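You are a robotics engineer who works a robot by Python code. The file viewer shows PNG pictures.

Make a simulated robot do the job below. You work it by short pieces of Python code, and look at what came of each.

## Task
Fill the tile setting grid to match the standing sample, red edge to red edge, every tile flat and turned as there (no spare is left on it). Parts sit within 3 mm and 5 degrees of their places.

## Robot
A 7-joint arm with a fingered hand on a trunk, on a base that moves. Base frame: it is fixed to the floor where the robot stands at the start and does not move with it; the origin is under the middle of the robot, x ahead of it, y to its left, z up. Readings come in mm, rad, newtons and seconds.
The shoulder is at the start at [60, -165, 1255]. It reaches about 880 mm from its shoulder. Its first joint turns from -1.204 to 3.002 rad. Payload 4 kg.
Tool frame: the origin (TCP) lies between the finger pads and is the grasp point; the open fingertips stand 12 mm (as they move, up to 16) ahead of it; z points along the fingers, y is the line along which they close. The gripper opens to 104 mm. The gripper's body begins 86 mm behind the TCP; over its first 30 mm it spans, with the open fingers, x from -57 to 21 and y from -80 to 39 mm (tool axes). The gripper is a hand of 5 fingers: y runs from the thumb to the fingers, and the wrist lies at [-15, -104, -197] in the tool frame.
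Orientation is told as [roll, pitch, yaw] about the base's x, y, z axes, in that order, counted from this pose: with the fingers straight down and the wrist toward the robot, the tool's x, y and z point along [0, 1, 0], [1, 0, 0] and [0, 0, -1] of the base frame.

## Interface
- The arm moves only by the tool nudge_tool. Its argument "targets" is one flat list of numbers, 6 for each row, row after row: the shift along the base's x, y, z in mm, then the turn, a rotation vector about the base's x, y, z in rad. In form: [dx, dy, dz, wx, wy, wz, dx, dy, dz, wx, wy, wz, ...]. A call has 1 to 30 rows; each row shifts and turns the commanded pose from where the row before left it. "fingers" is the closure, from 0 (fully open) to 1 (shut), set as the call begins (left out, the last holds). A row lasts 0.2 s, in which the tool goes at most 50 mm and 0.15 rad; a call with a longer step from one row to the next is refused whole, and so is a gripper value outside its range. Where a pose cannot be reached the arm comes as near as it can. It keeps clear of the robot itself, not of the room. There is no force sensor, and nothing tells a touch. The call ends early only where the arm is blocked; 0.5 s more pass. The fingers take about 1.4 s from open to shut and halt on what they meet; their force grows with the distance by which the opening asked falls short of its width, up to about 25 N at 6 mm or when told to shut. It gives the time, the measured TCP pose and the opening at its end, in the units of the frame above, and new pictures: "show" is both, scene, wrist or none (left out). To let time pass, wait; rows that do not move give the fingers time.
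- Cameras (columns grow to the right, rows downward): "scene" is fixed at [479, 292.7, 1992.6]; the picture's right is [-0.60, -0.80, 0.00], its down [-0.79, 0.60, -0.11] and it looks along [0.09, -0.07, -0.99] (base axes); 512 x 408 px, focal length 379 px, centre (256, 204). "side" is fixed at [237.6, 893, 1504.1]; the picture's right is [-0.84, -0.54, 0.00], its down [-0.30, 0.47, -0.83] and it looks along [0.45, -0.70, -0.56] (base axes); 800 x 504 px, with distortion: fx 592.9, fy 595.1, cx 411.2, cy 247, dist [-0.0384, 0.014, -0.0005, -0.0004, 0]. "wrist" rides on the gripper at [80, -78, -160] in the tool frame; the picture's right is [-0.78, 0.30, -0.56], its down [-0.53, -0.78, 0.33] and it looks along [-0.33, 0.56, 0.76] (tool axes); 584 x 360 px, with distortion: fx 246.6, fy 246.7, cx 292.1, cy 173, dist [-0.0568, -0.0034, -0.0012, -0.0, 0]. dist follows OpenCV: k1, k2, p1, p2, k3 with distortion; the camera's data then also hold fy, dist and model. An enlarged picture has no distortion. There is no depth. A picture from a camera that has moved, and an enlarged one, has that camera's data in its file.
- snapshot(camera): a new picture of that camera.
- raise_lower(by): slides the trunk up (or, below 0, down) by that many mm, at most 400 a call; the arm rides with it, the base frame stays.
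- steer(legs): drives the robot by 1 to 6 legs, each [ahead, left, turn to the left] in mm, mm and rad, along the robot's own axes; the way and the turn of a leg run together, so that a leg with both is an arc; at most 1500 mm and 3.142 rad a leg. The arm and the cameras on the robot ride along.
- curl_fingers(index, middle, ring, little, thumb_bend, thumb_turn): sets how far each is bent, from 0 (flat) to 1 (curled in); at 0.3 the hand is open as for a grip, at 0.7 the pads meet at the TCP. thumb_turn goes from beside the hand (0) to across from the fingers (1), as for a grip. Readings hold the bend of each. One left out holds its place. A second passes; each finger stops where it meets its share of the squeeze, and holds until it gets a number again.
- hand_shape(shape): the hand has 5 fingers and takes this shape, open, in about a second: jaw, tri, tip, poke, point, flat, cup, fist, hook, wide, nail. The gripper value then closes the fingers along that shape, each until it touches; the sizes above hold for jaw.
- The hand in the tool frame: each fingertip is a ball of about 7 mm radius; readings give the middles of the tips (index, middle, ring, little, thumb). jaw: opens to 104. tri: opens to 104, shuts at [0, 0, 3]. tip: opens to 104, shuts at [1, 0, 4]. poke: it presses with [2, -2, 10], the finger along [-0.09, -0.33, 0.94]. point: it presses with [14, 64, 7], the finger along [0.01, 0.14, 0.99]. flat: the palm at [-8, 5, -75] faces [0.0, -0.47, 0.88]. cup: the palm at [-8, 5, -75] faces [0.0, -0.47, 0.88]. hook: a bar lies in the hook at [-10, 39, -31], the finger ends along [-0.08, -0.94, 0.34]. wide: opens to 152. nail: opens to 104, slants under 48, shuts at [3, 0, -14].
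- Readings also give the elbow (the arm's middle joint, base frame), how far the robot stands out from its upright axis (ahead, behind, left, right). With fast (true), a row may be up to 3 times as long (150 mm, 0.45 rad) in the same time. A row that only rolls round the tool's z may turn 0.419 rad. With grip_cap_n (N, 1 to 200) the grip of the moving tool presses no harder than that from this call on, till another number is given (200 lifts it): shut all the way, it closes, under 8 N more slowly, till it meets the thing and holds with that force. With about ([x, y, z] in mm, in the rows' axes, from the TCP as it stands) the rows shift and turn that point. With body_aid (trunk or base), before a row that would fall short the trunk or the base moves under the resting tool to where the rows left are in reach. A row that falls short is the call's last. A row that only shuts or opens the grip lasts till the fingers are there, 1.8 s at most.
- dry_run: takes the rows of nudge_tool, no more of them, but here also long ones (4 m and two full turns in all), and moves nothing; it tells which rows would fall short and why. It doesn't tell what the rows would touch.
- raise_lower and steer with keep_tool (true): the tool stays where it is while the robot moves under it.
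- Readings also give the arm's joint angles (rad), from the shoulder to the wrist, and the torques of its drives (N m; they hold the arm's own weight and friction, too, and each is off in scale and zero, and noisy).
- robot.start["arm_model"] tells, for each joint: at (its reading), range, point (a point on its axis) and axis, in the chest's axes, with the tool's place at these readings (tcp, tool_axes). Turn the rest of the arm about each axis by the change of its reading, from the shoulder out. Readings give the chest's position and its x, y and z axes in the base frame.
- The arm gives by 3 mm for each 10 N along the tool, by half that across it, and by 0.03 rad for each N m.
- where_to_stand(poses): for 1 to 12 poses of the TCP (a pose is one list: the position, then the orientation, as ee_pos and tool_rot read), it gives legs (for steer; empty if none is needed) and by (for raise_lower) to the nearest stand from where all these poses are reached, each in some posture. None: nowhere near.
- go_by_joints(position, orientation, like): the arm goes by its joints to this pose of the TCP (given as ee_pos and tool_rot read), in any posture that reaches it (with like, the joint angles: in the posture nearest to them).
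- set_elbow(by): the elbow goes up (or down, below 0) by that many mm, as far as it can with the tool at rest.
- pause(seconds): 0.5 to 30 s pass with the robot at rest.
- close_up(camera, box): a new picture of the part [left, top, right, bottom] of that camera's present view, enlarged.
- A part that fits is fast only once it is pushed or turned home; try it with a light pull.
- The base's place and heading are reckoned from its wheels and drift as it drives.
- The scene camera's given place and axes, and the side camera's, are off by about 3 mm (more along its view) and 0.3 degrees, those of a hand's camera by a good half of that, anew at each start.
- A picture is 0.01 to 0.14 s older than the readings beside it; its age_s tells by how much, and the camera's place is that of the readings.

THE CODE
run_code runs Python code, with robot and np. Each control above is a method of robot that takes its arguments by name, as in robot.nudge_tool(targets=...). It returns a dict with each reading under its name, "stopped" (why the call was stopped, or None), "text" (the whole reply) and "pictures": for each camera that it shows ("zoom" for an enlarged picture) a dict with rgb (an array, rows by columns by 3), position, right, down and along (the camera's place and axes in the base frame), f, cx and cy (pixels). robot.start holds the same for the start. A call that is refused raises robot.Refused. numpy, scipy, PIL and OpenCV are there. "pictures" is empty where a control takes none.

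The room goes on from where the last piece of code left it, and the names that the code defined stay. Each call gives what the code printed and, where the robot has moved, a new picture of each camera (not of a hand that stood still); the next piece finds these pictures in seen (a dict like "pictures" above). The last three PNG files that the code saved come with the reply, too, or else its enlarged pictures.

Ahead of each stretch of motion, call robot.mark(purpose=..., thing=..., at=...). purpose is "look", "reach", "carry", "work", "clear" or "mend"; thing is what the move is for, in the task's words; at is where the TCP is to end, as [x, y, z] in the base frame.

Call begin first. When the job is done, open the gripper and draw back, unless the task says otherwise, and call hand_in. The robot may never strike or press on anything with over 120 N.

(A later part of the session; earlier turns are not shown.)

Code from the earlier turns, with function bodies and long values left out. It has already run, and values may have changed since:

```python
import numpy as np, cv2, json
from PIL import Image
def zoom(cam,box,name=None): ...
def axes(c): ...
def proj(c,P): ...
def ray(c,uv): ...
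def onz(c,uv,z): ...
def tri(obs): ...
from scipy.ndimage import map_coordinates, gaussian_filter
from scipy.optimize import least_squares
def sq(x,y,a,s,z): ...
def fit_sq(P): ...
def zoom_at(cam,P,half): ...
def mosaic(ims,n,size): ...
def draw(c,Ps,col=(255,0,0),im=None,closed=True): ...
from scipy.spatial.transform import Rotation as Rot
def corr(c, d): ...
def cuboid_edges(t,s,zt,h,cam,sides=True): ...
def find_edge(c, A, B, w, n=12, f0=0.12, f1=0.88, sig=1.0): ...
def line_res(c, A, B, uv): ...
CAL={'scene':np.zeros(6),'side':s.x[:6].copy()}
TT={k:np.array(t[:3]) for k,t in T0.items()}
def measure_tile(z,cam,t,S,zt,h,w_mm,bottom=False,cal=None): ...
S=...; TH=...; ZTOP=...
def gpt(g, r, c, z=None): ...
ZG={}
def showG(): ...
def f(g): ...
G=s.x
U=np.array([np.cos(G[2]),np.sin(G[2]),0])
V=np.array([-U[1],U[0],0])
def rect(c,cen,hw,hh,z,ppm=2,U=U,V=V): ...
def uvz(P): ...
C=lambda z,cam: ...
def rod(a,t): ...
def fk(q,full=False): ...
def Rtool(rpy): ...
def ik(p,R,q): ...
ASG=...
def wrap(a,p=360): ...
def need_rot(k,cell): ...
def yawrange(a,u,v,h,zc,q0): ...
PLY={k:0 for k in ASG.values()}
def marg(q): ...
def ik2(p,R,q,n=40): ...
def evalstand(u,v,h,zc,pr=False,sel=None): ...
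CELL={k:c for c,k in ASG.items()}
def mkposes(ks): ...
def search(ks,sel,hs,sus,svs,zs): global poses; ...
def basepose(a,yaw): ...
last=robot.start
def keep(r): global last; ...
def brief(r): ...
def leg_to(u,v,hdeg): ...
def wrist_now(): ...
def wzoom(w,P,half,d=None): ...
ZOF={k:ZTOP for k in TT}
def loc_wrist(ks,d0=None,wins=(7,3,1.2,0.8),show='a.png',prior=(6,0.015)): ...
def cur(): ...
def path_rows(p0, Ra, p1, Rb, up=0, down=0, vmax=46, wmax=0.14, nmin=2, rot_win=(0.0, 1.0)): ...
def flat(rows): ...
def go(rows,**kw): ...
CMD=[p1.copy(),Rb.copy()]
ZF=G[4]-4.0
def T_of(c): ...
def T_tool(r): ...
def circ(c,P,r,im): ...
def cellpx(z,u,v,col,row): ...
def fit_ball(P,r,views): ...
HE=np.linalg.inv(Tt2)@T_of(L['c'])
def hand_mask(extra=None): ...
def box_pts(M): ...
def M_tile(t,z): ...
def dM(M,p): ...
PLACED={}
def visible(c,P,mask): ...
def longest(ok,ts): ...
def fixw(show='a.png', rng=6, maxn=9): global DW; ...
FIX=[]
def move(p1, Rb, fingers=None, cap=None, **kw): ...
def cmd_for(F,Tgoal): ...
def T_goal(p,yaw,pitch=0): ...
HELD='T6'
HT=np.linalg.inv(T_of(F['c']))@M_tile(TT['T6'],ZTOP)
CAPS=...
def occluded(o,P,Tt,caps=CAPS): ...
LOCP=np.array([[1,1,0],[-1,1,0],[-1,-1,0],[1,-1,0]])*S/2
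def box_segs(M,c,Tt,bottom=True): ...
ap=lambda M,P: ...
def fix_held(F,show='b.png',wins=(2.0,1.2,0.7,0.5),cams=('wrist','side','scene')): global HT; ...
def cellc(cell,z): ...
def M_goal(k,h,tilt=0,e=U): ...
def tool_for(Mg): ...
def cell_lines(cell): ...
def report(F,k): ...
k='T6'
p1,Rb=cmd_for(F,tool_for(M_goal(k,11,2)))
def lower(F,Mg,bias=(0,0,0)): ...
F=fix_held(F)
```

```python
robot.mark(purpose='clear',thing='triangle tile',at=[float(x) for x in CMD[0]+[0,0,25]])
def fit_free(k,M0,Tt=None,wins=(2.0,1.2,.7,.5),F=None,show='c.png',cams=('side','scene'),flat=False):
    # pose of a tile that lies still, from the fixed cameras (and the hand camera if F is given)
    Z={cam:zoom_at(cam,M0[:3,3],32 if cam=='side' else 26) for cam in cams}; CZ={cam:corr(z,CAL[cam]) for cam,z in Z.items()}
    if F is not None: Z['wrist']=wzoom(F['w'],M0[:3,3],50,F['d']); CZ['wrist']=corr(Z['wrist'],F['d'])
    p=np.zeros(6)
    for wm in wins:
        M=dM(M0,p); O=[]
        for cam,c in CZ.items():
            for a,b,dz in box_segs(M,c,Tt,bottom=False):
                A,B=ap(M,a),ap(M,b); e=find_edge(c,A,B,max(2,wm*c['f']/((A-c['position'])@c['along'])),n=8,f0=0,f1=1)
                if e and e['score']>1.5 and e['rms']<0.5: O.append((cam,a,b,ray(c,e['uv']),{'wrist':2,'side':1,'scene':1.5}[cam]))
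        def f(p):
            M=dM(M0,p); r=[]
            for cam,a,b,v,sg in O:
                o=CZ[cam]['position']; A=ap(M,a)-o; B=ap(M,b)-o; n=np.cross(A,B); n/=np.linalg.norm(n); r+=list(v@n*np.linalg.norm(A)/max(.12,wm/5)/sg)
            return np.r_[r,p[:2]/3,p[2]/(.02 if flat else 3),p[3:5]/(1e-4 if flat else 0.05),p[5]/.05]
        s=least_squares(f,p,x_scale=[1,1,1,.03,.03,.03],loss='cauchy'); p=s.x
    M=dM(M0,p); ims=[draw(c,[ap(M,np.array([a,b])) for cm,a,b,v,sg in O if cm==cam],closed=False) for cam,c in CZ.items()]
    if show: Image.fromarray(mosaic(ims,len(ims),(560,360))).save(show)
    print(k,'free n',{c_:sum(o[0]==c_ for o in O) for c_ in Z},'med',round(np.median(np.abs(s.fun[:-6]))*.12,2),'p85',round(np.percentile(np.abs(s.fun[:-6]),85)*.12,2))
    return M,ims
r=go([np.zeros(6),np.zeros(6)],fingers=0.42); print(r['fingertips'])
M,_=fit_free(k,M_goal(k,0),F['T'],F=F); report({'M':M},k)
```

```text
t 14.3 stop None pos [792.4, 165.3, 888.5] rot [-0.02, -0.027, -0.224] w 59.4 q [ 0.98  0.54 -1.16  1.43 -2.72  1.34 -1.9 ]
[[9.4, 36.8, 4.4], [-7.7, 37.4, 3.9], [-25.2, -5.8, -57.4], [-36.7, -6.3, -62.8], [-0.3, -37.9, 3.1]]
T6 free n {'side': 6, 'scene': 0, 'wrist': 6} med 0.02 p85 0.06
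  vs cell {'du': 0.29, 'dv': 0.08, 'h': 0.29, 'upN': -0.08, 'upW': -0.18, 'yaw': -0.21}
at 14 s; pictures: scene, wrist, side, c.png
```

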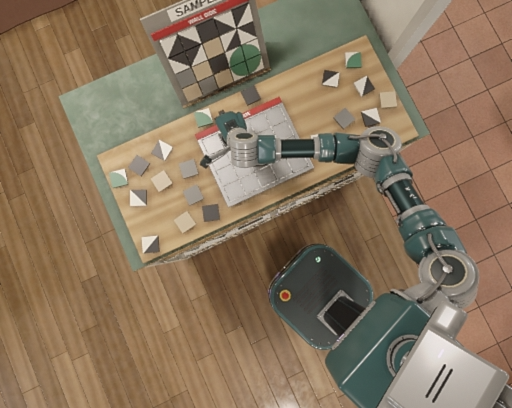

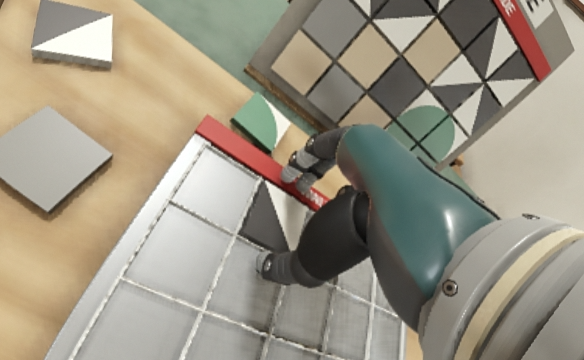

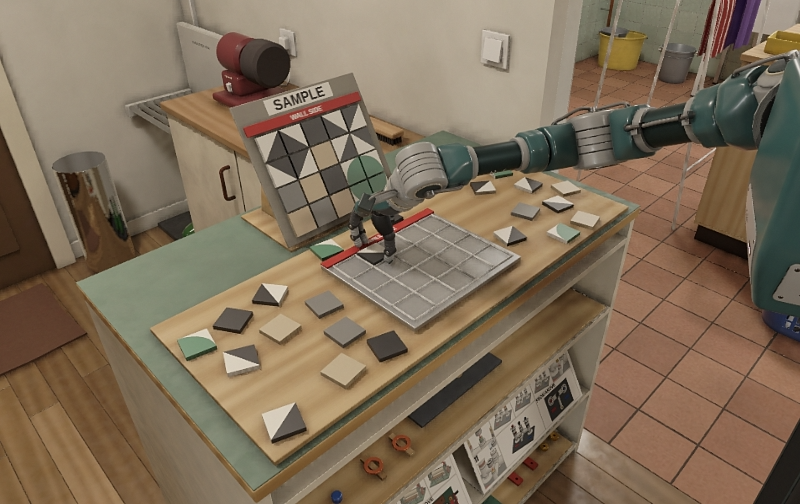

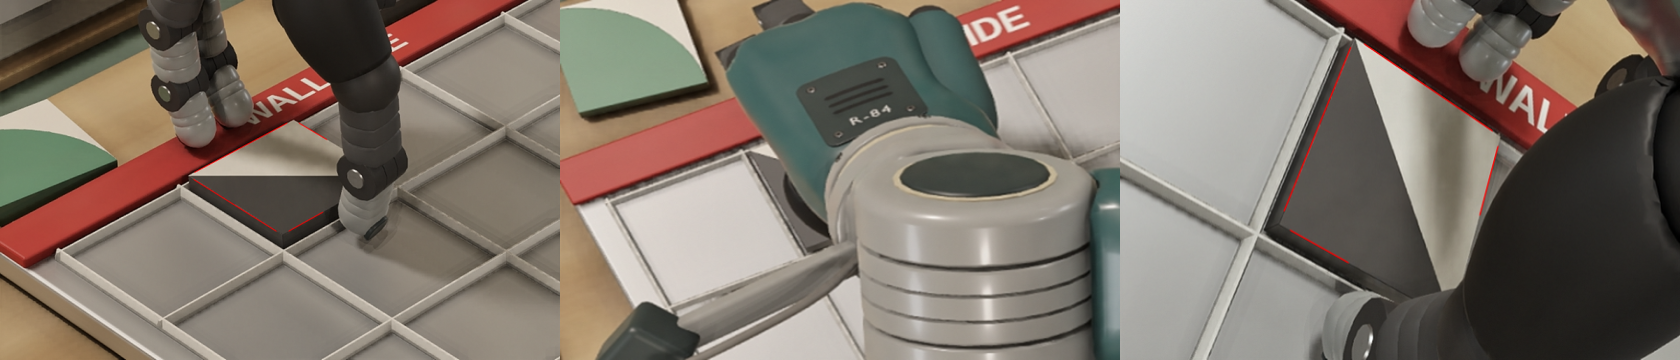

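```python
ZP=ZF+TH; NAME={'T':'triangle tile','G':'green quarter-circle tile','N':'tan tile','D':'dark tile','Y':'grey tile'}
def settle_model(k,M):
    global HELD
    TT[k]=np.array([M[0,3],M[1,3],np.arctan2(M[1,0],M[0,0])]); ZOF[k]=ZP; PLACED[CELL[k]]=k; HELD=None; UNFIT.append(k)
UNFIT=[]
def refit_placed(Tt):
    for k in list(UNFIT):
        M,_=fit_free(k,M_tile(TT[k],ZP),Tt,wins=(1.0,.6),show=None,flat=True); d=M[:3,3]-cellc(CELL[k],ZP)
        TT[k]=np.array([M[0,3],M[1,3],np.arctan2(M[1,0],M[0,0])]); UNFIT.remove(k); print('  seated',k,round(d@U,2),round(d@V,2),round(wrap(np.degrees(TT[k][2]-G[2]),90),2))
def predict_cmd(Tg,n0=0):
    # commanded pose that should give this true pose, from the nearest earlier fixes
    fs=FIX[FIX0:]; w=np.array([1/(np.linalg.norm(f['T'][:3,3]-Tg[:3,3])+150*np.linalg.norm(Rot.from_matrix(f['T'][:3,:3]@Tg[:3,:3].T).as_rotvec())+40)**3 for f in fs]); w/=w.sum()
    dp=sum(a*(f['cmd'][0]-f['T'][:3,3]) for a,f in zip(w,fs)); dr=sum(a*Rot.from_matrix(f['cmd'][1]@f['T'][:3,:3].T).as_rotvec() for a,f in zip(w,fs))
    return Tg[:3,3]+dp,Rot.from_rotvec(dr).as_matrix()@Tg[:3,:3]
FIX0=0
def arc(p1,Rb,pre,up,down,dry=True,**kw):
    pre=[np.array([0,0,z,0,0,0.]) for z in pre]; p0=CMD[0]+sum(pre)[:3]
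    rows=np.vstack([pre,path_rows(p0,CMD[1],p1,Rb,up=up,down=down,rot_win=(0.04,0.92))])
    if dry:
        t=robot.dry_run(targets=flat(rows))['text']
        if not t.startswith('every row'): print(t); raise RuntimeError('not in reach')
    r=go(rows,**kw); CMD[0]=np.array(p1,float); CMD[1]=Rb.copy(); return r
def pick_yaw(k): return G[2]+np.radians(PLY[k]-need_rot(k,CELL[k]))
def T_pick(k,z):
    Tg=T_goal(np.r_[TT[k][:2],z],pick_yaw(k)); Tg[:3,3]+=Tg[:3,1]*0.8; return Tg
def clearance(k):
    Tg=T_pick(k,872); out=[]
    for nm,pts in (('fingers',[(9,37,7),(-8,37.5,7),(9,43,3),(-8,43,3)]),('thumb',[(0,-38,7.5),(0,-44,3.5)])):
        best=(999,'')
        for x,y,r in pts:
            P=ap(Tg,[x,y,0])
            for j,t in TT.items():
                if j==k: continue
                q=np.abs(Rot.from_euler('z',-t[2]).apply(np.r_[P[:2]-t[:2],0])[:2])-24; best=min(best,(round(np.linalg.norm(np.maximum(q,0))-r,1),j))
            a=uvz(P); best=min(best,(round(np.linalg.norm(np.maximum([abs(a[0]-6)-122,abs(a[1])-143],0))-r,1),'grid'))
        out.append((nm,float(best[0]),best[1]))
    return out
ZGR=872.6
def approach(k):
    global F
    robot.mark(purpose='reach',thing=NAME[k[0]],at=[float(x) for x in predict_cmd(T_pick(k,ZGR))[0]])
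    p1,Rb=predict_cmd(T_pick(k,888)); arc(p1,Rb,[9],35,45)
    F=fixw(show=None); refit_placed(F['T']); e=np.linalg.inv(F['T'])@np.r_[TT[k][:2],ZTOP,1]; print('  tile in tool at hover',np.round(e[:3],1))
def descend(k):
    global F
    p1,Rb=cmd_for(F,T_pick(k,ZGR-0.6)); d=p1-CMD[0]; rv=Rot.from_matrix(Rb@CMD[1].T).as_rotvec()
    go([np.r_[d[:2]*a,d[2]*b,rv*a] for a,b in ((.7,.3),(.3,.45),(0,.25))]); CMD[0]=p1; CMD[1]=Rb
    F=fixw(show=None); e=np.linalg.inv(F['T'])@np.r_[TT[k][:2],ZTOP,1]; print('  tile in tool at grasp',np.round(e[:3],2)); return e[:3]
def close(k):
    global HELD,HT
    dz=ZGR-F['T'][2,3]; dz=dz*1.2 if abs(dz)>0.45 else 0
    r=go([[0,0,dz,0,0,0],np.zeros(6),np.zeros(6)],fingers=1.0,grip_cap_n=5); CMD[0]=CMD[0]+[0,0,dz]; print('  tips',[r['fingertips'][i] for i in (0,1,4)])
    T2=F['T'].copy(); T2[2,3]+=dz*.6; HELD=k; HT=np.linalg.inv(T2@HE)@M_tile(TT[k],ZTOP-.3)
    return r
def look_tile(k,P,name='b.png'):
    zs=zoom_at('side',P,26); zw=wzoom(F['w'],P,55,F['d']); Image.fromarray(mosaic([zs['rgb'],zw['rgb']],2,(700,440))).save(name)
settle_model(k,M)
for f_ in FIX: print(np.round(f_['T'][:3,3]-f_['cmd'][0],1))
for j in ASG.values():
    if j!='T6': print(j,round(np.degrees(pick_yaw(j)-G[2])),clearance(j))
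```

```text
[-2.8 -2.4  0.3]
[-1.8 -1.9  1.3]
[-1.2 -2.   1.8]
[-2.1 -2.1  0.9]
[-4.1 -1.8  1.1]
[-3.1 -2.2  1.4]
T3 -19 [('fingers', 64.1, 'N2'), ('thumb', 106.5, 'N2')]
T2 -23 [('fingers', 15.9, 'G1'), ('thumb', 72.6, 'T3')]
Y1 -7 [('fingers', 34.7, 'T1'), ('thumb', 7.7, 'Y2')]
N2 10 [('fingers', 23.9, 'Y2'), ('thumb', 39.5, 'D2')]
T1 36 [('fingers', 33.5, 'D1'), ('thumb', 21.7, 'Y1')]
N1 9 [('fingers', 13.6, 'D1'), ('thumb', 35.4, 'Y2')]
Y2 2 [('fingers', 8.8, 'Y1'), ('thumb', 2.5, 'D2')]
D1 32 [('fingers', 17.4, 'G1'), ('thumb', 11.3, 'N1')]
N3 -20 [('fingers', 19.8, 'T5'), ('thumb', 29.4, 'T7')]
D2 -17 [('fingers', 2.9, 'Y2'), ('thumb', 41.2, 'N2')]
N4 13 [('fingers', 8.8, 'T7'), ('thumb', 54.6, 'G4')]
T7 -11 [('fingers', 24.6, 'T5'), ('thumb', 5.1, 'N4')]
T8 -17 [('fingers', 45.2, 'grid'), ('thumb', 31.9, 'grid')]
G3 -23 [('fingers', 78.6, 'T4'), ('thumb', 23.2, 'T5')]
G4 -90 [('fingers', 1.5, 'N4'), ('thumb', 43.7, 'T8')]
T4 -35 [('fingers', 27.6, 'G3'), ('thumb', 67.1, 'Y3')]
T5 -85 [('fingers', 28.2, 'N3'), ('thumb', 46.5, 'T4')]
G2 -98 [('fingers', 19.8, 'grid'), ('thumb', 37.8, 'grid')]
G1 -11 [('fingers', 22.0, 'D1'), ('thumb', 20.7, 'T2')]
at 14 s; pictures: none, as the robot has not moved
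```

```python
k='N4'; approach(k); e=descend(k)
assert abs(e[0])<3 and abs(e[1]+0.8)<2.5 and 3<e[2]<5.8
close(k); look_tile(k,np.r_[TT[k][:2],ZTOP])
```

```text
t 18.0 stop None pos [507.6, -188.8, 886.7] rot [0.002, 0.0, 0.007] w 59.8 q [ 0.76  1.88 -1.58  2.11 -2.82  0.35 -1.77]
fix ['G4', 'N4', 'T8', 'Y3', 'T4', 'G3'] n 22 coarse [-2.  1.  0.] med 0.03 p85 0.06 TCP [ 506.41 -190.8   887.89] sd [0.09 0.07 0.17] rpy [0.07 0.14 0.42] W-read [-1.2 -2.   1.2]
T6 free n {'side': 8, 'scene': 6} med 0.03 p85 0.13
  seated T6 0.58 -0.1 -0.06
  tile in tool at hover [ 0.1 -0.9 19.6]
t 19.1 stop None pos [506.7, -186.6, 872.3] rot [-0.002, -0.007, 0.009] w 59.8 q [ 0.89  1.85 -1.72  2.09 -2.88  0.36 -1.74]
fix ['G4', 'N4', 'T8', 'Y3', 'T4', 'G3'] n 20 coarse [-1. -1.  1.] med 0.03 p85 0.07 TCP [ 506.26 -190.41  872.21] sd [0.11 0.06 0.22] rpy [-0.17 -0.22  0.45] W-read [-0.4 -3.8 -0.1]
  tile in tool at grasp [-0.27 -0.79  3.92]
t 20.6 stop None pos [507.7, -187.5, 871.9] rot [-0.002, -0.009, 0.005] w 42.4 q [ 0.89  1.85 -1.73  2.09 -2.88  0.36 -1.74]
  tips [[8.8, 23.2, 5.6], [-8.9, 26.1, 3.8], [0.0, -37.1, 3.2]]
at 21 s; pictures: scene, wrist, side, b.png
```

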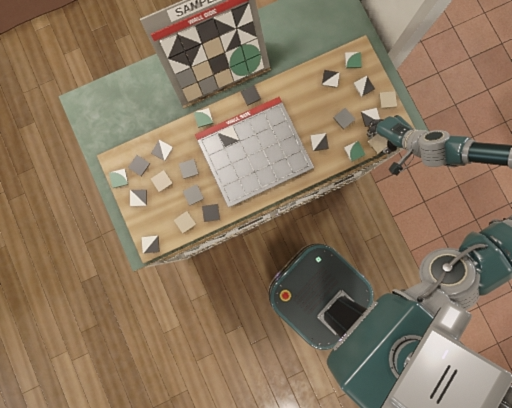

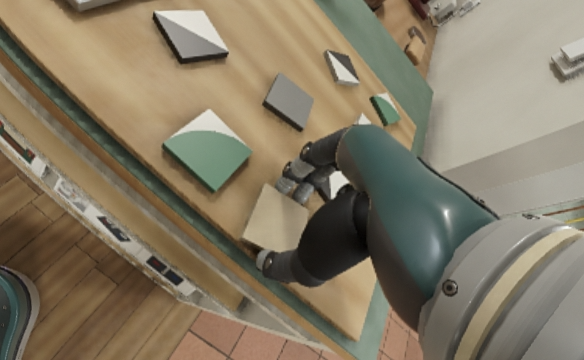

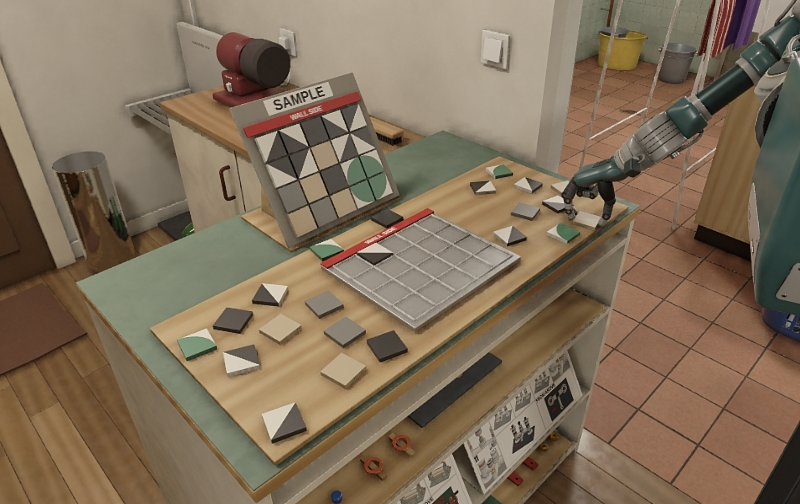

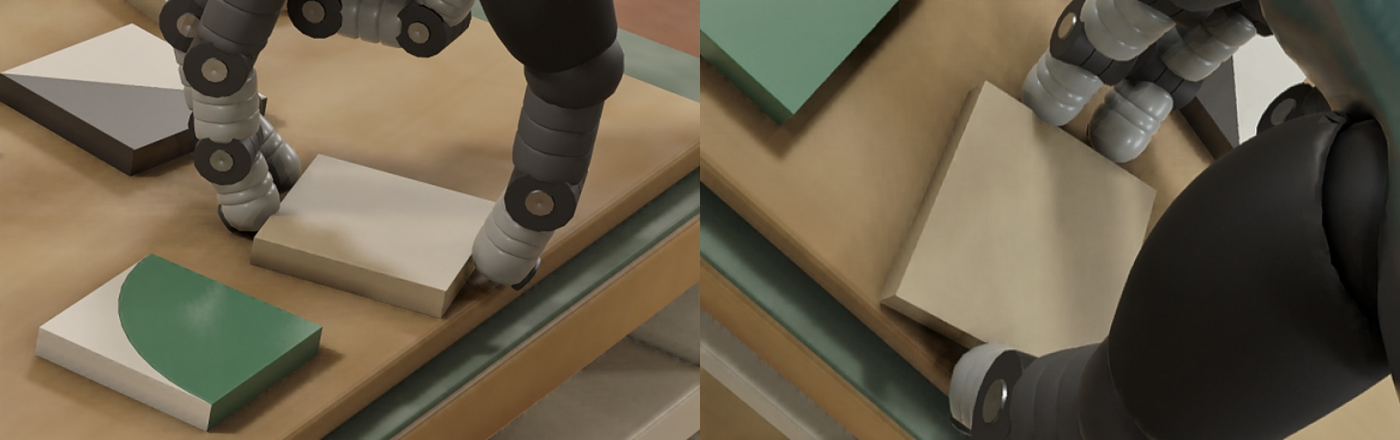

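```python
F=fixw(show=None)
HT=np.linalg.inv(T_of(F['c']))@dM(M_tile(TT[k],ZTOP),np.array([-4.,0,0,0,0,0]))
F=fix_held(F,wins=(3,2,1.2,.7,.5)); print(F['M'][:3,3],TT[k],np.degrees(np.arctan2(F['M'][1,0],F['M'][0,0])))
Pt=ap(F['T'],[0,-37,5])
zs=zoom_at('side',Pt,14); zw=wzoom(F['w'],Pt,28,F['d']); Image.fromarray(mosaic([zs['rgb'],zw['rgb']],2,(760,480))).save('c.png')
print(last['text'])
```

```text
fix ['G4', 'T8', 'Y3', 'T4', 'G3'] n 18 coarse [1. 0. 0.] med 0.03 p85 0.08 TCP [ 506.98 -190.92  872.78] sd [0.14 0.07 0.26] rpy [-0.15 -0.42  0.4 ] W-read [-0.7 -3.4  0.9]
held n {'wrist': 9, 'side': 8, 'scene': 5} med 0.03 p85 0.08 shift [-0.03 -0.21 -0.13] [-0.02  0.14  0.42] cam [ 0.06 -0.25 -0.25] sd [0.16 0.13 0.34]
  tile in tool [ 0.06 -5.56  4.58] normal in tool [-0.002  0.01  -1.   ] yaw in tool -0.42
[ 501.3691478  -190.83999209  868.44078391] [ 5.05482203e+02 -1.90700343e+02  6.85124621e-03] 0.8032348245200859
time: 20.6
ee_pos: [507.7, -187.5, 871.9]
tool_rot: [-0.002, -0.009, 0.005]
width: 42.4
shape: tri
bend: [0.56, 0.56, 0.95, 0.96, 0.49, 1.0]
fingertips: [[8.8, 23.2, 5.6], [-8.9, 26.1, 3.8], [-25.5, -7.4, -55.2], [-36.7, -8.1, -61.5], [0.0, -37.1, 3.2]]
joint angles: [0.894, 1.85, -1.726, 2.093, -2.883, 0.361, -1.742]
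joint torques: [0.93, 9.41, 2.71, 0.96, 0.07, -0.26, -0.08]
elbow: [196.7, -291.3, 1301.0]
joints allow a turn about the tool's z of: [5.76, -2.094]
trunk travel left (down, up): [-750.0, 160.0]
robot x, y, heading: [112.6, 204.4, 0.167]
stands out: [384.0, 240.0, 240.0, 563.0]
chest position: [116.7, 195.2, 1255.9]
chest axes: [[0.9864, 0.1642, -0.0005], [-0.1642, 0.9864, 0.0039], [0.0012, -0.0038, 1.0]]
at 21 s; pictures: b.png, c.png
```

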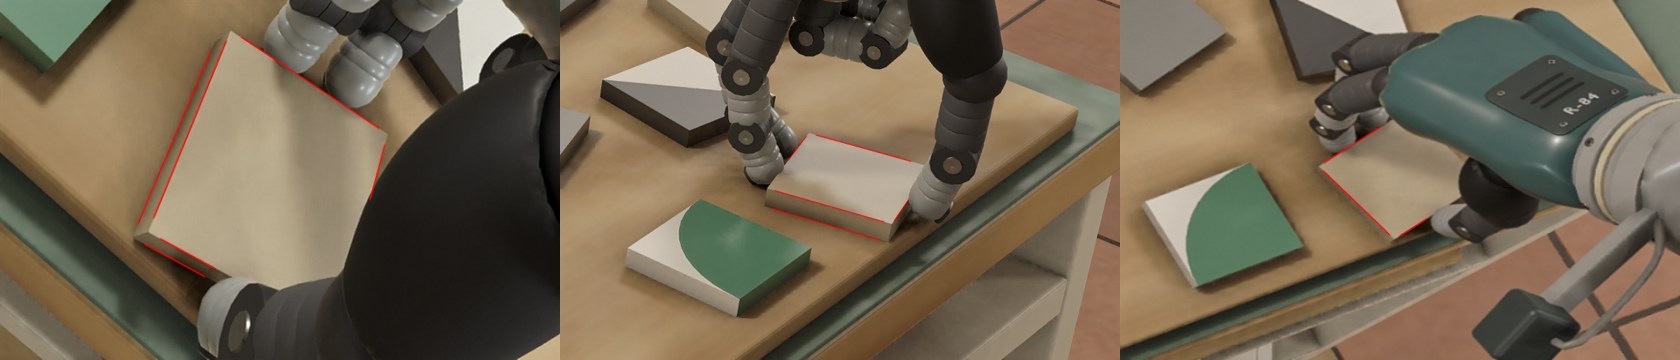

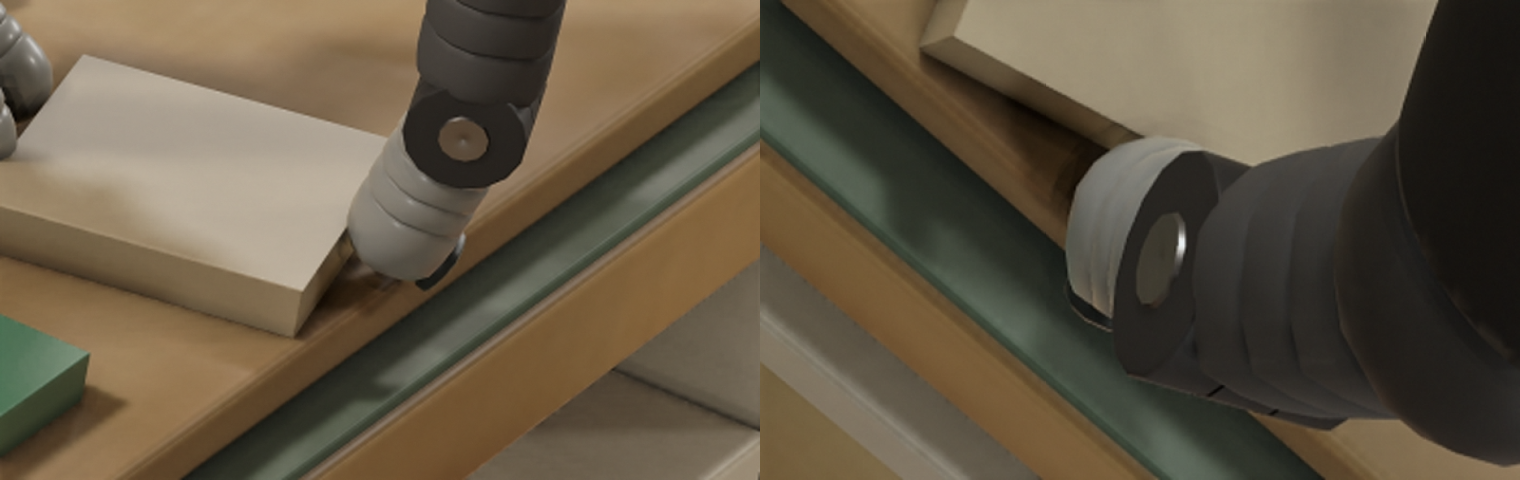

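```python
robot.mark(purpose='carry',thing=NAME[k[0]],at=[float(x) for x in cellc(CELL[k],888)])
r=go([[0,0,3,0,0,0],[0,0,6,0,0,0],[0,0,8,0,0,0]]); CMD[0]=CMD[0]+[0,0,17]; print(r['fingertips'])
F=fixw(show=None); F=fix_held(F,wins=(4,2.5,1.2,.7,.5)); print(F['M'][:3,3])
```

```text
t 21.7 stop None pos [505.9, -188.1, 888.5] rot [0.0, -0.007, 0.007] w 40.2 q [ 0.92  1.9  -1.7   2.13 -2.72  0.37 -1.9 ]
[[9.4, 22.8, 4.2], [-8.5, 24.0, 3.8], [-25.1, -7.4, -62.9], [-35.6, -6.8, -69.4], [0.1, -36.8, 3.5]]
fix ['G4', 'T8', 'Y3', 'T4', 'G3'] n 18 coarse [-2.  1.  0.] med 0.02 p85 0.07 TCP [ 505.37 -191.23  888.84] sd [0.12 0.08 0.26] rpy [-0.2  -0.2   0.47] W-read [-0.5 -3.1  0.3]
held n {'wrist': 8, 'side': 7, 'scene': 5} med 0.02 p85 0.08 shift [-0.07 -0.19 -0.26] [ 0.74 -0.96  0.49] cam [-0.05 -0.01 -0.02] sd [0.2  0.15 0.45]
  tile in tool [-0.13 -5.63  4.84] normal in tool [-0.015 -0.007 -1.   ] yaw in tool -0.91
[ 499.74048143 -191.37511174  883.96600464]
at 22 s; pictures: scene, wrist, side, b.png
```

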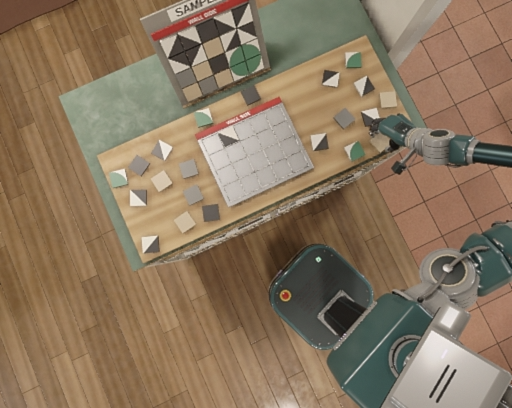

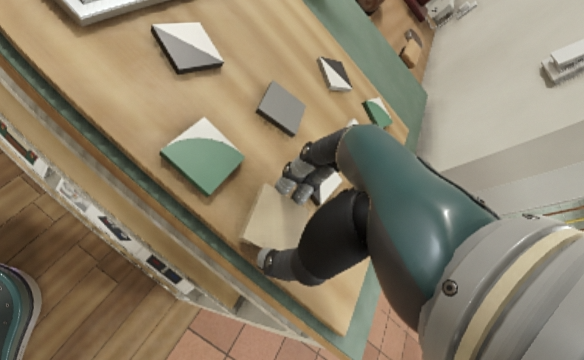

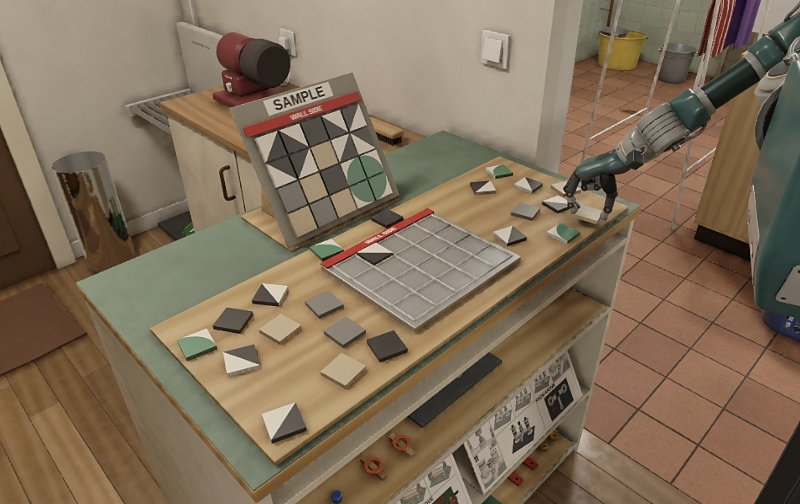

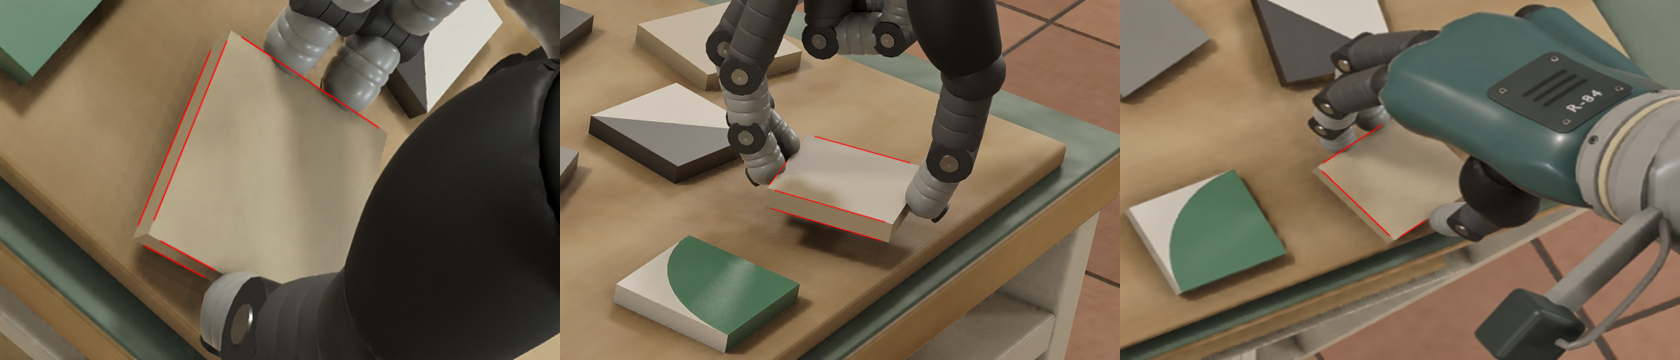

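```python
def carry(k,tilt,e,h=11,pre=(3,6,8)):
    global F,HT
    Tg=tool_for(M_goal(k,h,tilt,e)); p1,Rb=predict_cmd(Tg)
    robot.mark(purpose='carry',thing=NAME[k[0]],at=[float(x) for x in p1-[0,0,h-3]])
    arc(p1,Rb,list(pre),40,28)
    F=fixw(show=None); F['extra']=cell_lines(CELL[k]); F=fix_held(F,wins=(3,2,1.2,.7,.5)); return report(F,k)
def setdown(k,h,tilt,e,gain=0.75):
    global F
    Mg=M_goal(k,h,tilt,e); p1,Rb=cmd_for(F,tool_for(Mg)); d=p1-CMD[0]
    lower(F,Mg,bias=np.r_[-(1-gain)*d[:2],-0.5])
    F=fixw(show=None); F['extra']=cell_lines(CELL[k]); F=fix_held(F); return report(F,k)
o=carry(k,0,U,pre=(8,))
o=setdown(k,2.2,0,U)
```

```text
t 24.3 stop None pos [633.0, 145.8, 895.2] rot [-0.018, 0.007, -0.233] w 40.1 q [ 1.06  0.81 -1.48  2.04 -2.66  1.54 -1.48]
fix ['D2', 'Y2', 'T6', 'Y1', 'G2', 'D3'] n 17 coarse [ 2. -1.  0.] med 0.04 p85 0.08 TCP [632.59 142.24 895.2 ] sd [0.1  0.14 0.23] rpy [ -0.98   0.59 -13.25] W-read [-0.4 -3.6  0. ]
held n {'wrist': 9, 'side': 9, 'scene': 0} med 0.02 p85 0.05 shift [ 0.09 -0.03 -0.32] [ 0.27 -0.3  -0.07] cam [-0.1  -0.15  0.07] sd [0.12 0.17 0.33]
  tile in tool [-0.13 -5.53  5.16] normal in tool [-0.021 -0.011 -1.   ] yaw in tool -0.84
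  vs cell {'du': 1.2, 'dv': -1.08, 'h': 9.75, 'upN': 0.05, 'upW': 0.21, 'yaw': -0.15}
lower by [-0.69  1.03 -8.05] [-0.19  0.09  0.15]
t 25.8 stop None pos [631.6, 147.7, 886.3] rot [-0.015, 0.009, -0.23] w 40.3 q [ 1.04  0.81 -1.49  2.02 -2.67  1.53 -1.47]
fix ['D2', 'Y2', 'T6', 'Y1', 'G2', 'D3'] n 16 coarse [0. 1. 0.] med 0.03 p85 0.07 TCP [632.64 143.98 887.37] sd [0.1  0.13 0.22] rpy [ -0.86   0.49 -13.15] W-read [ 1.  -3.7  1.1]
held n {'wrist': 9, 'side': 9, 'scene': 0} med 0.04 p85 0.18 shift [0.02 0.65 0.69] [ 3.68 -0.   -1.04] cam [-0.6  -0.05  0.18] sd [0.19 0.26 0.59]
  tile in tool [ 0.49 -5.67  4.46] normal in tool [-0.083  0.003 -0.997] yaw in tool 0.17
  vs cell {'du': 0.68, 'dv': 1.99, 'h': 2.32, 'upN': -0.56, 'upW': 3.91, 'yaw': -1.14}
at 26 s; pictures: scene, wrist, side, b.png
```

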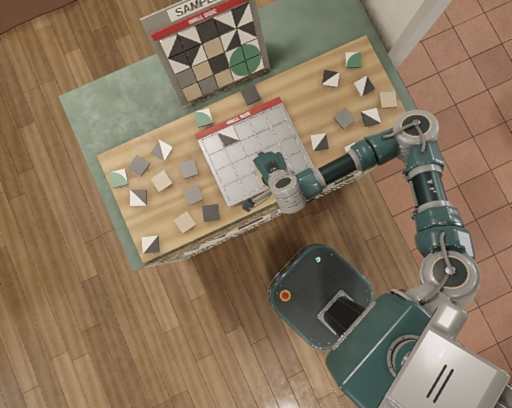

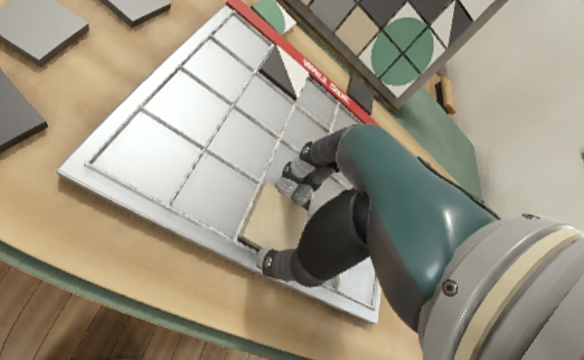

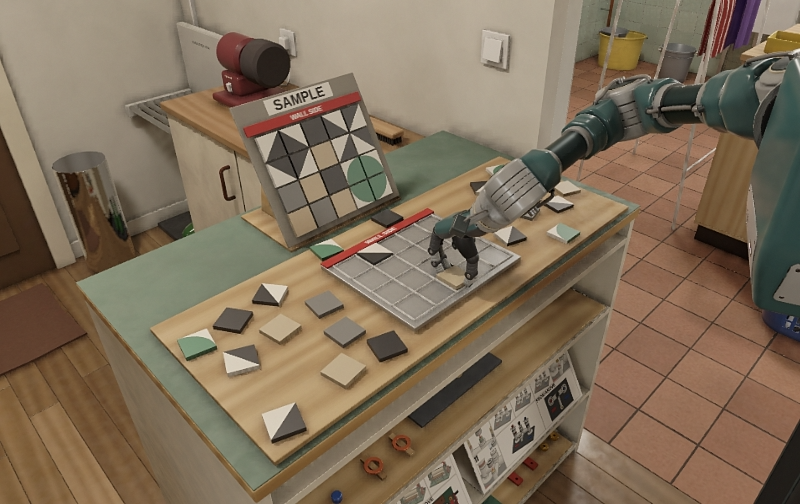

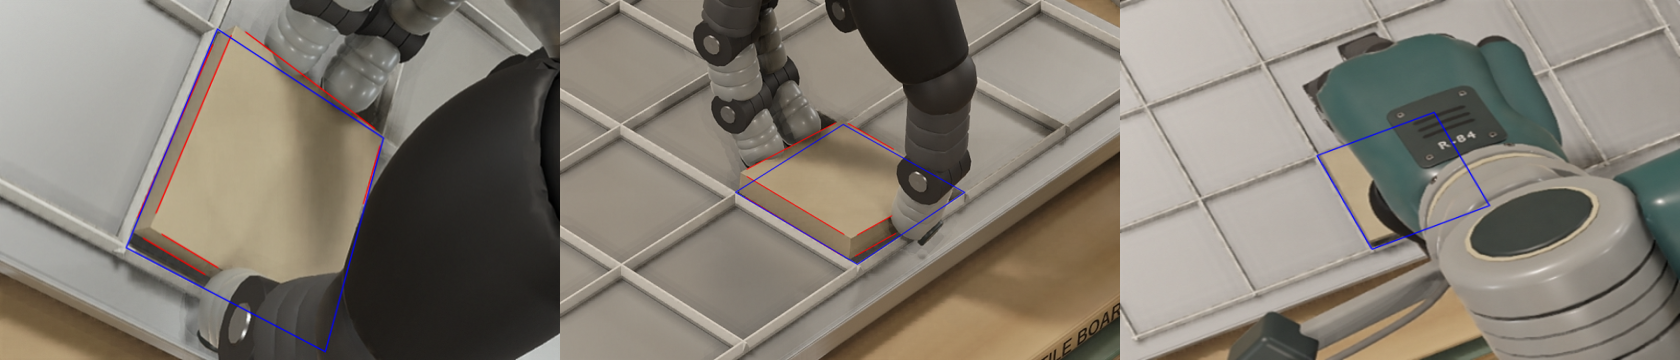

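```python
def shift(d,n=2):
    d=np.array(d,float); r=go([np.r_[d/n,0,0,0]]*n); CMD[0]=CMD[0]+d; return r
def remeasure(k):
    global F
    F=fixw(show=None); F['extra']=cell_lines(CELL[k]); F=fix_held(F); return report(F,k)
robot.mark(purpose='mend',thing=NAME[k[0]],at=[float(x) for x in CMD[0]-1.8*V])
shift(-1.8*V-0.4*U); o=remeasure(k)
```

```text
t 26.3 stop None pos [632.5, 146.3, 886.1] rot [-0.016, 0.005, -0.233] w 40.2 q [ 1.04  0.81 -1.49  2.03 -2.67  1.52 -1.47]
fix ['D2', 'Y2', 'T6', 'Y1', 'G2', 'D3'] n 16 coarse [-2.  0.  0.] med 0.03 p85 0.07 TCP [631.88 143.07 886.95] sd [0.1  0.13 0.22] rpy [ -0.9    0.51 -13.15] W-read [-0.6 -3.2  0.8]
held n {'wrist': 9, 'side': 9, 'scene': 0} med 0.03 p85 0.07 shift [ 0.16 -0.47 -0.83] [-2.17  0.44  0.47] cam [-0.13 -0.19  0.09] sd [0.14 0.19 0.4 ]
  tile in tool [ 0.09 -5.4   5.3 ] normal in tool [-0.045  0.002 -0.999] yaw in tool -0.27
  vs cell {'du': 0.44, 'dv': 0.03, 'h': 1.34, 'upN': -0.6, 'upW': 1.66, 'yaw': -0.64}
at 26 s; pictures: scene, wrist, side, b.png
```

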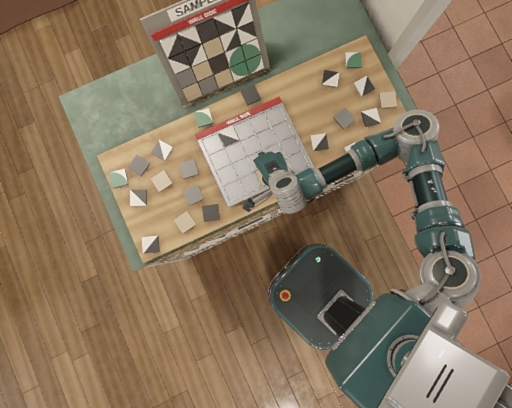

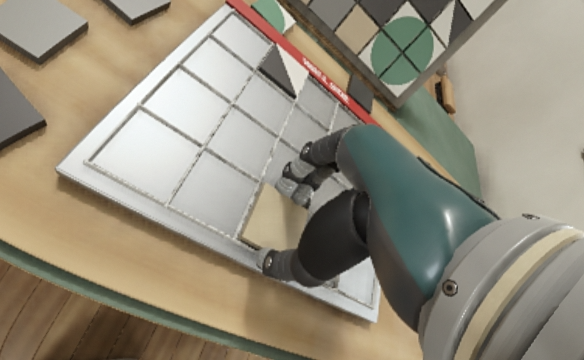

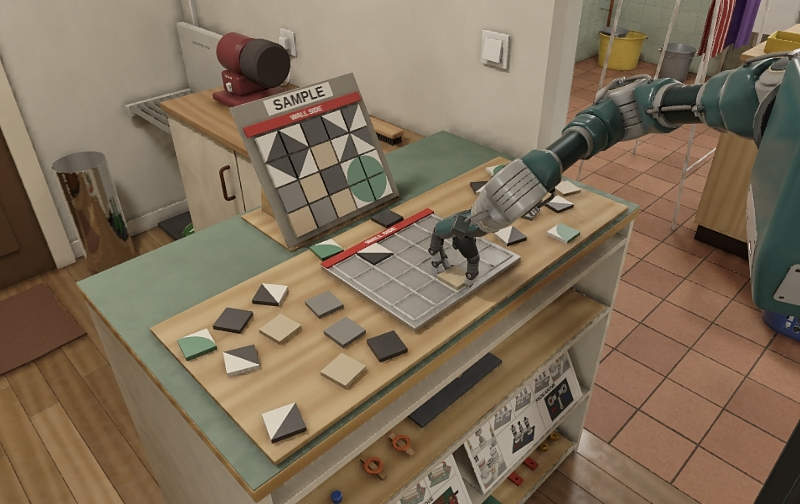

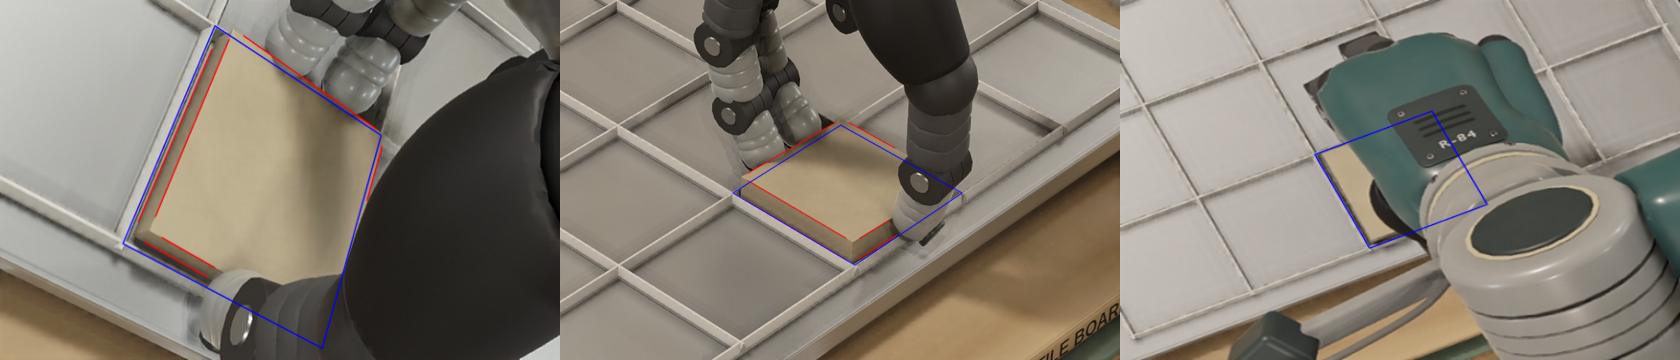

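```python
def release(k,c=0.42):
    robot.mark(purpose='clear',thing=NAME[k[0]],at=[float(x) for x in CMD[0]+[0,0,20]])
    r=go([np.zeros(6)],fingers=c)
    M,_=fit_free(k,M_goal(k,0),F['T'],F=F); o=report({'M':M},k)
    ok=abs(o['h'])<1.0 and abs(o['upN'])<1.2 and abs(o['upW'])<1.2 and abs(o['du'])<1.3 and abs(o['dv'])<1.3
    if ok: settle_model(k,M)
    print('  SEATED' if ok else '  NOT SEATED'); return ok
ok=release(k,0.35); print(last['fingertips'])
for f_ in FIX[6:]: print(np.round(f_['T'][:3,3],1),np.round(f_['T'][:3,3]-f_['cmd'][0],1),np.round(f_['read']-f_['cmd'][0],1))
```

```text
t 28.0 stop None pos [632.5, 146.4, 886.2] rot [-0.017, 0.007, -0.232] w 67.4 q [ 1.04  0.81 -1.49  2.03 -2.67  1.53 -1.47]
N4 free n {'side': 6, 'scene': 0, 'wrist': 6} med 0.03 p85 0.21
  vs cell {'du': -0.79, 'dv': 0.22, 'h': 0.56, 'upN': -0.06, 'upW': -0.12, 'yaw': 0.0}
  SEATED
[[7.3, 41.4, 4.4], [-7.7, 40.0, 3.8], [-25.7, -6.2, -56.9], [-36.6, -8.3, -61.1], [-0.2, -42.5, 2.8]]
[ 506.4 -190.8  887.9] [-2.  -2.2  1. ] [-0.8 -0.2 -0.2]
[ 506.3 -190.4  872.2] [-2.  -1.9  1.2] [-1.6  1.9  1.3]
[ 507.  -190.9  872.8] [-1.3 -2.4  1.7] [-0.6  1.   0.9]
[ 505.4 -191.2  888.8] [-2.9 -2.7  0.8] [-2.4  0.4  0.5]
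[632.6 142.2 895.2] [-2.3 -3.4  0.3] [-1.9  0.1  0.3]
[632.6 144.  887.4] [-1.6 -2.7  0.5] [-2.6  1.  -0.6]
[631.9 143.1 886.9] [-1.6 -2.   0.1] [-1.   1.3 -0.8]
at 28 s; pictures: scene, wrist, side, c.png
```

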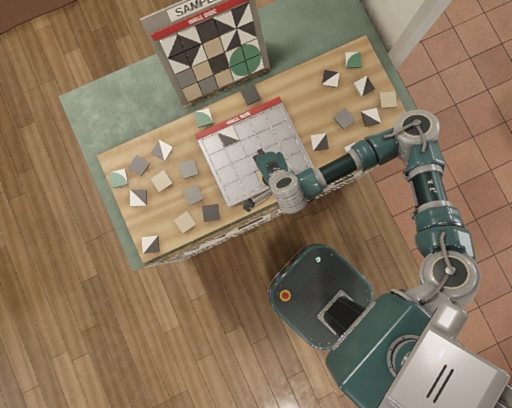

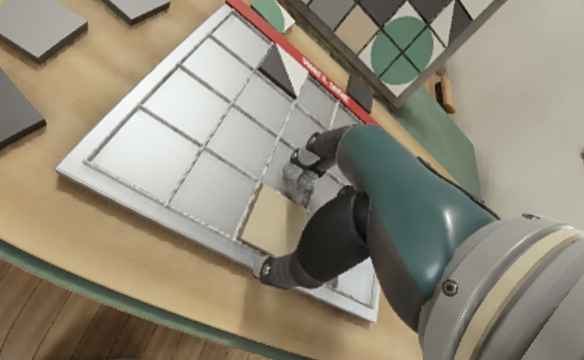

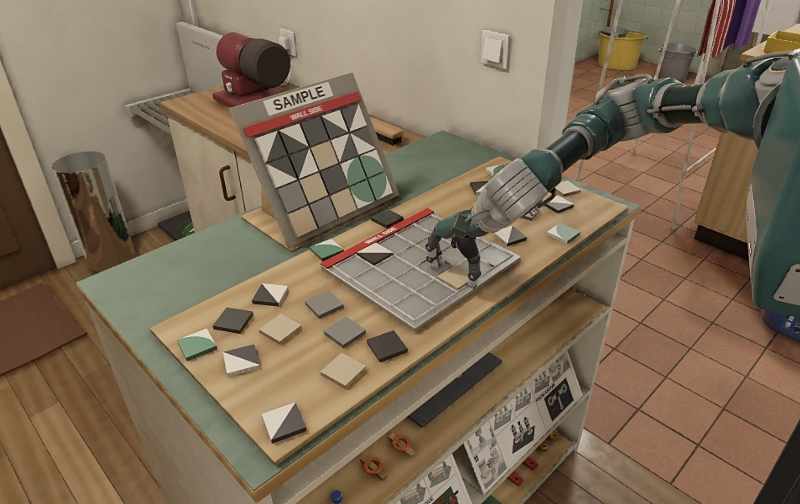

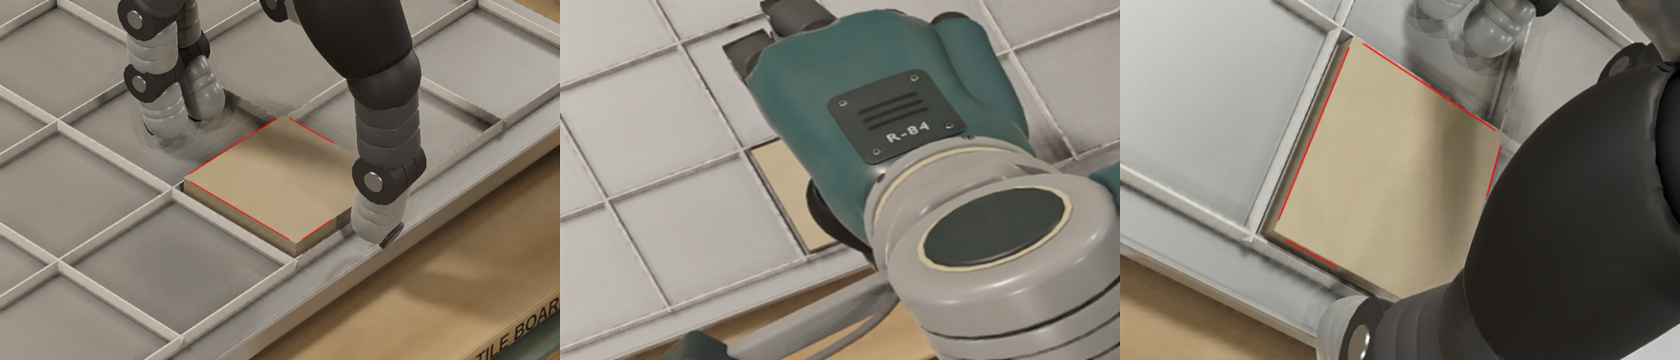

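```python
SETTLED=[FIX[i] for i in (1,2,5,7,8,11,12)]
def settled_off(P):
    fs=SETTLED; w=np.array([1/(np.linalg.norm(f['T'][:3,3]-P)+50)**3 for f in fs]); w/=w.sum()
    return sum(a*(f['T'][:3,3]-f['cmd'][0]) for a,f in zip(w,fs))
def fine(Tg,mix=0.5):
    p1,Rb=cmd_for(F,Tg); p1=(1-mix)*p1+mix*(Tg[:3,3]-settled_off(Tg[:3,3]))
    d=p1-CMD[0]; rv=Rot.from_matrix(Rb@CMD[1].T).as_rotvec()*0.6; print('  down by',np.round(d,2))
    go([np.r_[d[:2]*a,d[2]*b,rv*a] for a,b in ((.7,.3),(.3,.45),(0,.25))]); CMD[0]=p1; CMD[1]=Rot.from_rotvec(rv).as_matrix()@CMD[1]
OPEN=0.35; ZGR=872.8
def approach(k,c=0.42):
    global F,OPEN
    robot.mark(purpose='reach',thing=NAME[k[0]],at=[float(x) for x in predict_cmd(T_pick(k,ZGR))[0]])
    p1,Rb=predict_cmd(T_pick(k,888)); kw={'fingers':c} if c!=OPEN else {}; OPEN=c
    arc(p1,Rb,[10],35,45,**kw)
    F=fixw(show=None); refit_placed(F['T']); e=np.linalg.inv(F['T'])@np.r_[TT[k][:2],ZTOP,1]; print('  tile in tool at hover',np.round(e[:3],1))
def descend(k):
    global F
    fine(T_pick(k,ZGR)); F=fixw(show=None); SETTLED.append(FIX[-1])
    e=np.linalg.inv(F['T'])@np.r_[TT[k][:2],ZTOP,1]; print('  tile in tool at grasp',np.round(e[:3],2)); return e[:3]
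def setdown(k,h,tilt,e,mix=0.5):
    fine(tool_for(M_goal(k,h,tilt,e)),mix); o=remeasure(k); SETTLED.append(FIX[-1]); return o
def release(k,c=0.42):
    global OPEN
    robot.mark(purpose='clear',thing=NAME[k[0]],at=[float(x) for x in CMD[0]+[0,0,20]])
    r=go([np.zeros(6)],fingers=c); OPEN=c
    M,_=fit_free(k,M_goal(k,0),F['T'],F=F); o=report({'M':M},k)
    ok=abs(o['h'])<1.0 and abs(o['upN'])<1.2 and abs(o['upW'])<1.2 and abs(o['du'])<1.3 and abs(o['dv'])<1.3
    if ok: settle_model(k,M)
    print('  SEATED' if ok else '  NOT SEATED'); return ok
def pick(k):
    approach(k); e=descend(k)
    assert abs(e[0])<3 and abs(e[1]+0.8)<2.5 and 3<e[2]<6, e
    r=close(k); assert 39<r['width']<49, r['width']
k='T7'; pick(k); look_tile(k,np.r_[TT[k][:2],ZTOP],'a.png')
o=carry(k,1.5,U); o=setdown(k,3.6,1.5,U)
```

```text
t 30.9 stop None pos [580.0, -222.0, 886.3] rot [-0.004, 0.001, -0.405] w 60.3 q [ 0.86  1.71 -1.5   1.97 -2.58  0.7  -1.67]
fix ['G4', 'Y3', 'T8', 'T7', 'T5', 'T4', 'G3'] n 22 coarse [ 1. -2.  1.] med 0.05 p85 0.09 TCP [ 578.82 -223.82  886.36] sd [0.06 0.06 0.16] rpy [ -0.18   0.27 -23.15] W-read [-1.2 -1.8  0.1]
N4 free n {'side': 8, 'scene': 4} med 0.02 p85 0.07
  seated N4 -0.27 -0.34 0.03
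  tile in tool at hover [ 0.8 -1.3 18.1]
  down by [ -0.33   0.38 -14.54]
t 32.1 stop None pos [578.7, -220.4, 872.9] rot [0.0, -0.003, -0.405] w 60.1 q [ 0.85  1.69 -1.52  1.95 -2.64  0.68 -1.61]
fix ['G4', 'Y3', 'T8', 'T7', 'T5', 'T4', 'G3'] n 21 coarse [0. 0. 0.] med 0.05 p85 0.08 TCP [ 577.79 -223.45  872.44] sd [0.06 0.05 0.15] rpy [  0.12  -0.28 -23.28] W-read [-0.9 -3.1 -0.5]
  tile in tool at grasp [ 0.8  -0.31  4.15]
t 33.6 stop None pos [579.1, -220.3, 873.1] rot [0.001, -0.004, -0.407] w 43.4 q [ 0.85  1.69 -1.52  1.95 -2.64  0.68 -1.61]
  tips [[8.0, 28.6, 3.9], [-8.7, 28.4, 4.1], [0.3, -30.8, 3.0]]
t 36.7 stop None pos [768.7, 63.7, 894.6] rot [0.004, -0.038, -0.216] w 43.3 q [ 1.12  0.88 -1.43  1.64 -2.55  1.16 -1.78]
fix ['T6', 'G2'] n 7 coarse [-1.  1. -2.] med 0.02 p85 0.11 TCP [767.84  58.62 894.69] sd [0.27 0.24 0.72] rpy [  0.57  -1.86 -12.06] W-read [-0.9 -5.1  0.1]
held n {'wrist': 9, 'side': 9, 'scene': 2} med 0.04 p85 0.13 shift [-0.66  0.45 -0.32] [-0.36 -0.4  -0.74] cam [-2.15 -0.37 -0.48] sd [0.17 0.19 0.38]
  tile in tool [ 1.1  -1.06  4.75] normal in tool [ 0.007 -0.003 -1.   ] yaw in tool 0.76
  vs cell {'du': 0.16, 'dv': -0.49, 'h': 9.95, 'upN': 2.34, 'upW': -0.3, 'yaw': -0.65}
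  down by [ 0.14 -0.05 -6.49]
t 37.6 stop None pos [769.0, 63.1, 888.4] rot [0.009, -0.03, -0.205] w 43.3 q [ 1.11  0.88 -1.43  1.62 -2.55  1.14 -1.79]
fix ['T6', 'G2'] n 7 coarse [-2. -2.  3.] med 0.03 p85 0.1 TCP [767.92  58.6  888.95] sd [0.27 0.2  0.67] rpy [  0.87  -1.34 -11.53] W-read [-1.1 -4.5  0.6]
held n {'wrist': 9, 'side': 9, 'scene': 2} med 0.04 p85 0.35 shift [-3.15  4.7   6.27] [-0.7   0.21  0.04] cam [-1.04  1.73  2.06] sd [0.19 0.21 0.45]
  tile in tool [ 5.16 -4.94 -1.55] normal in tool [ 0.02  -0.002 -1.   ] yaw in tool 0.7
  vs cell {'du': -3.71, 'dv': 3.42, 'h': 7.29, 'upN': 1.84, 'upW': 0.27, 'yaw': -0.17}
at 38 s; pictures: scene, wrist, side, a.png, b.png
```

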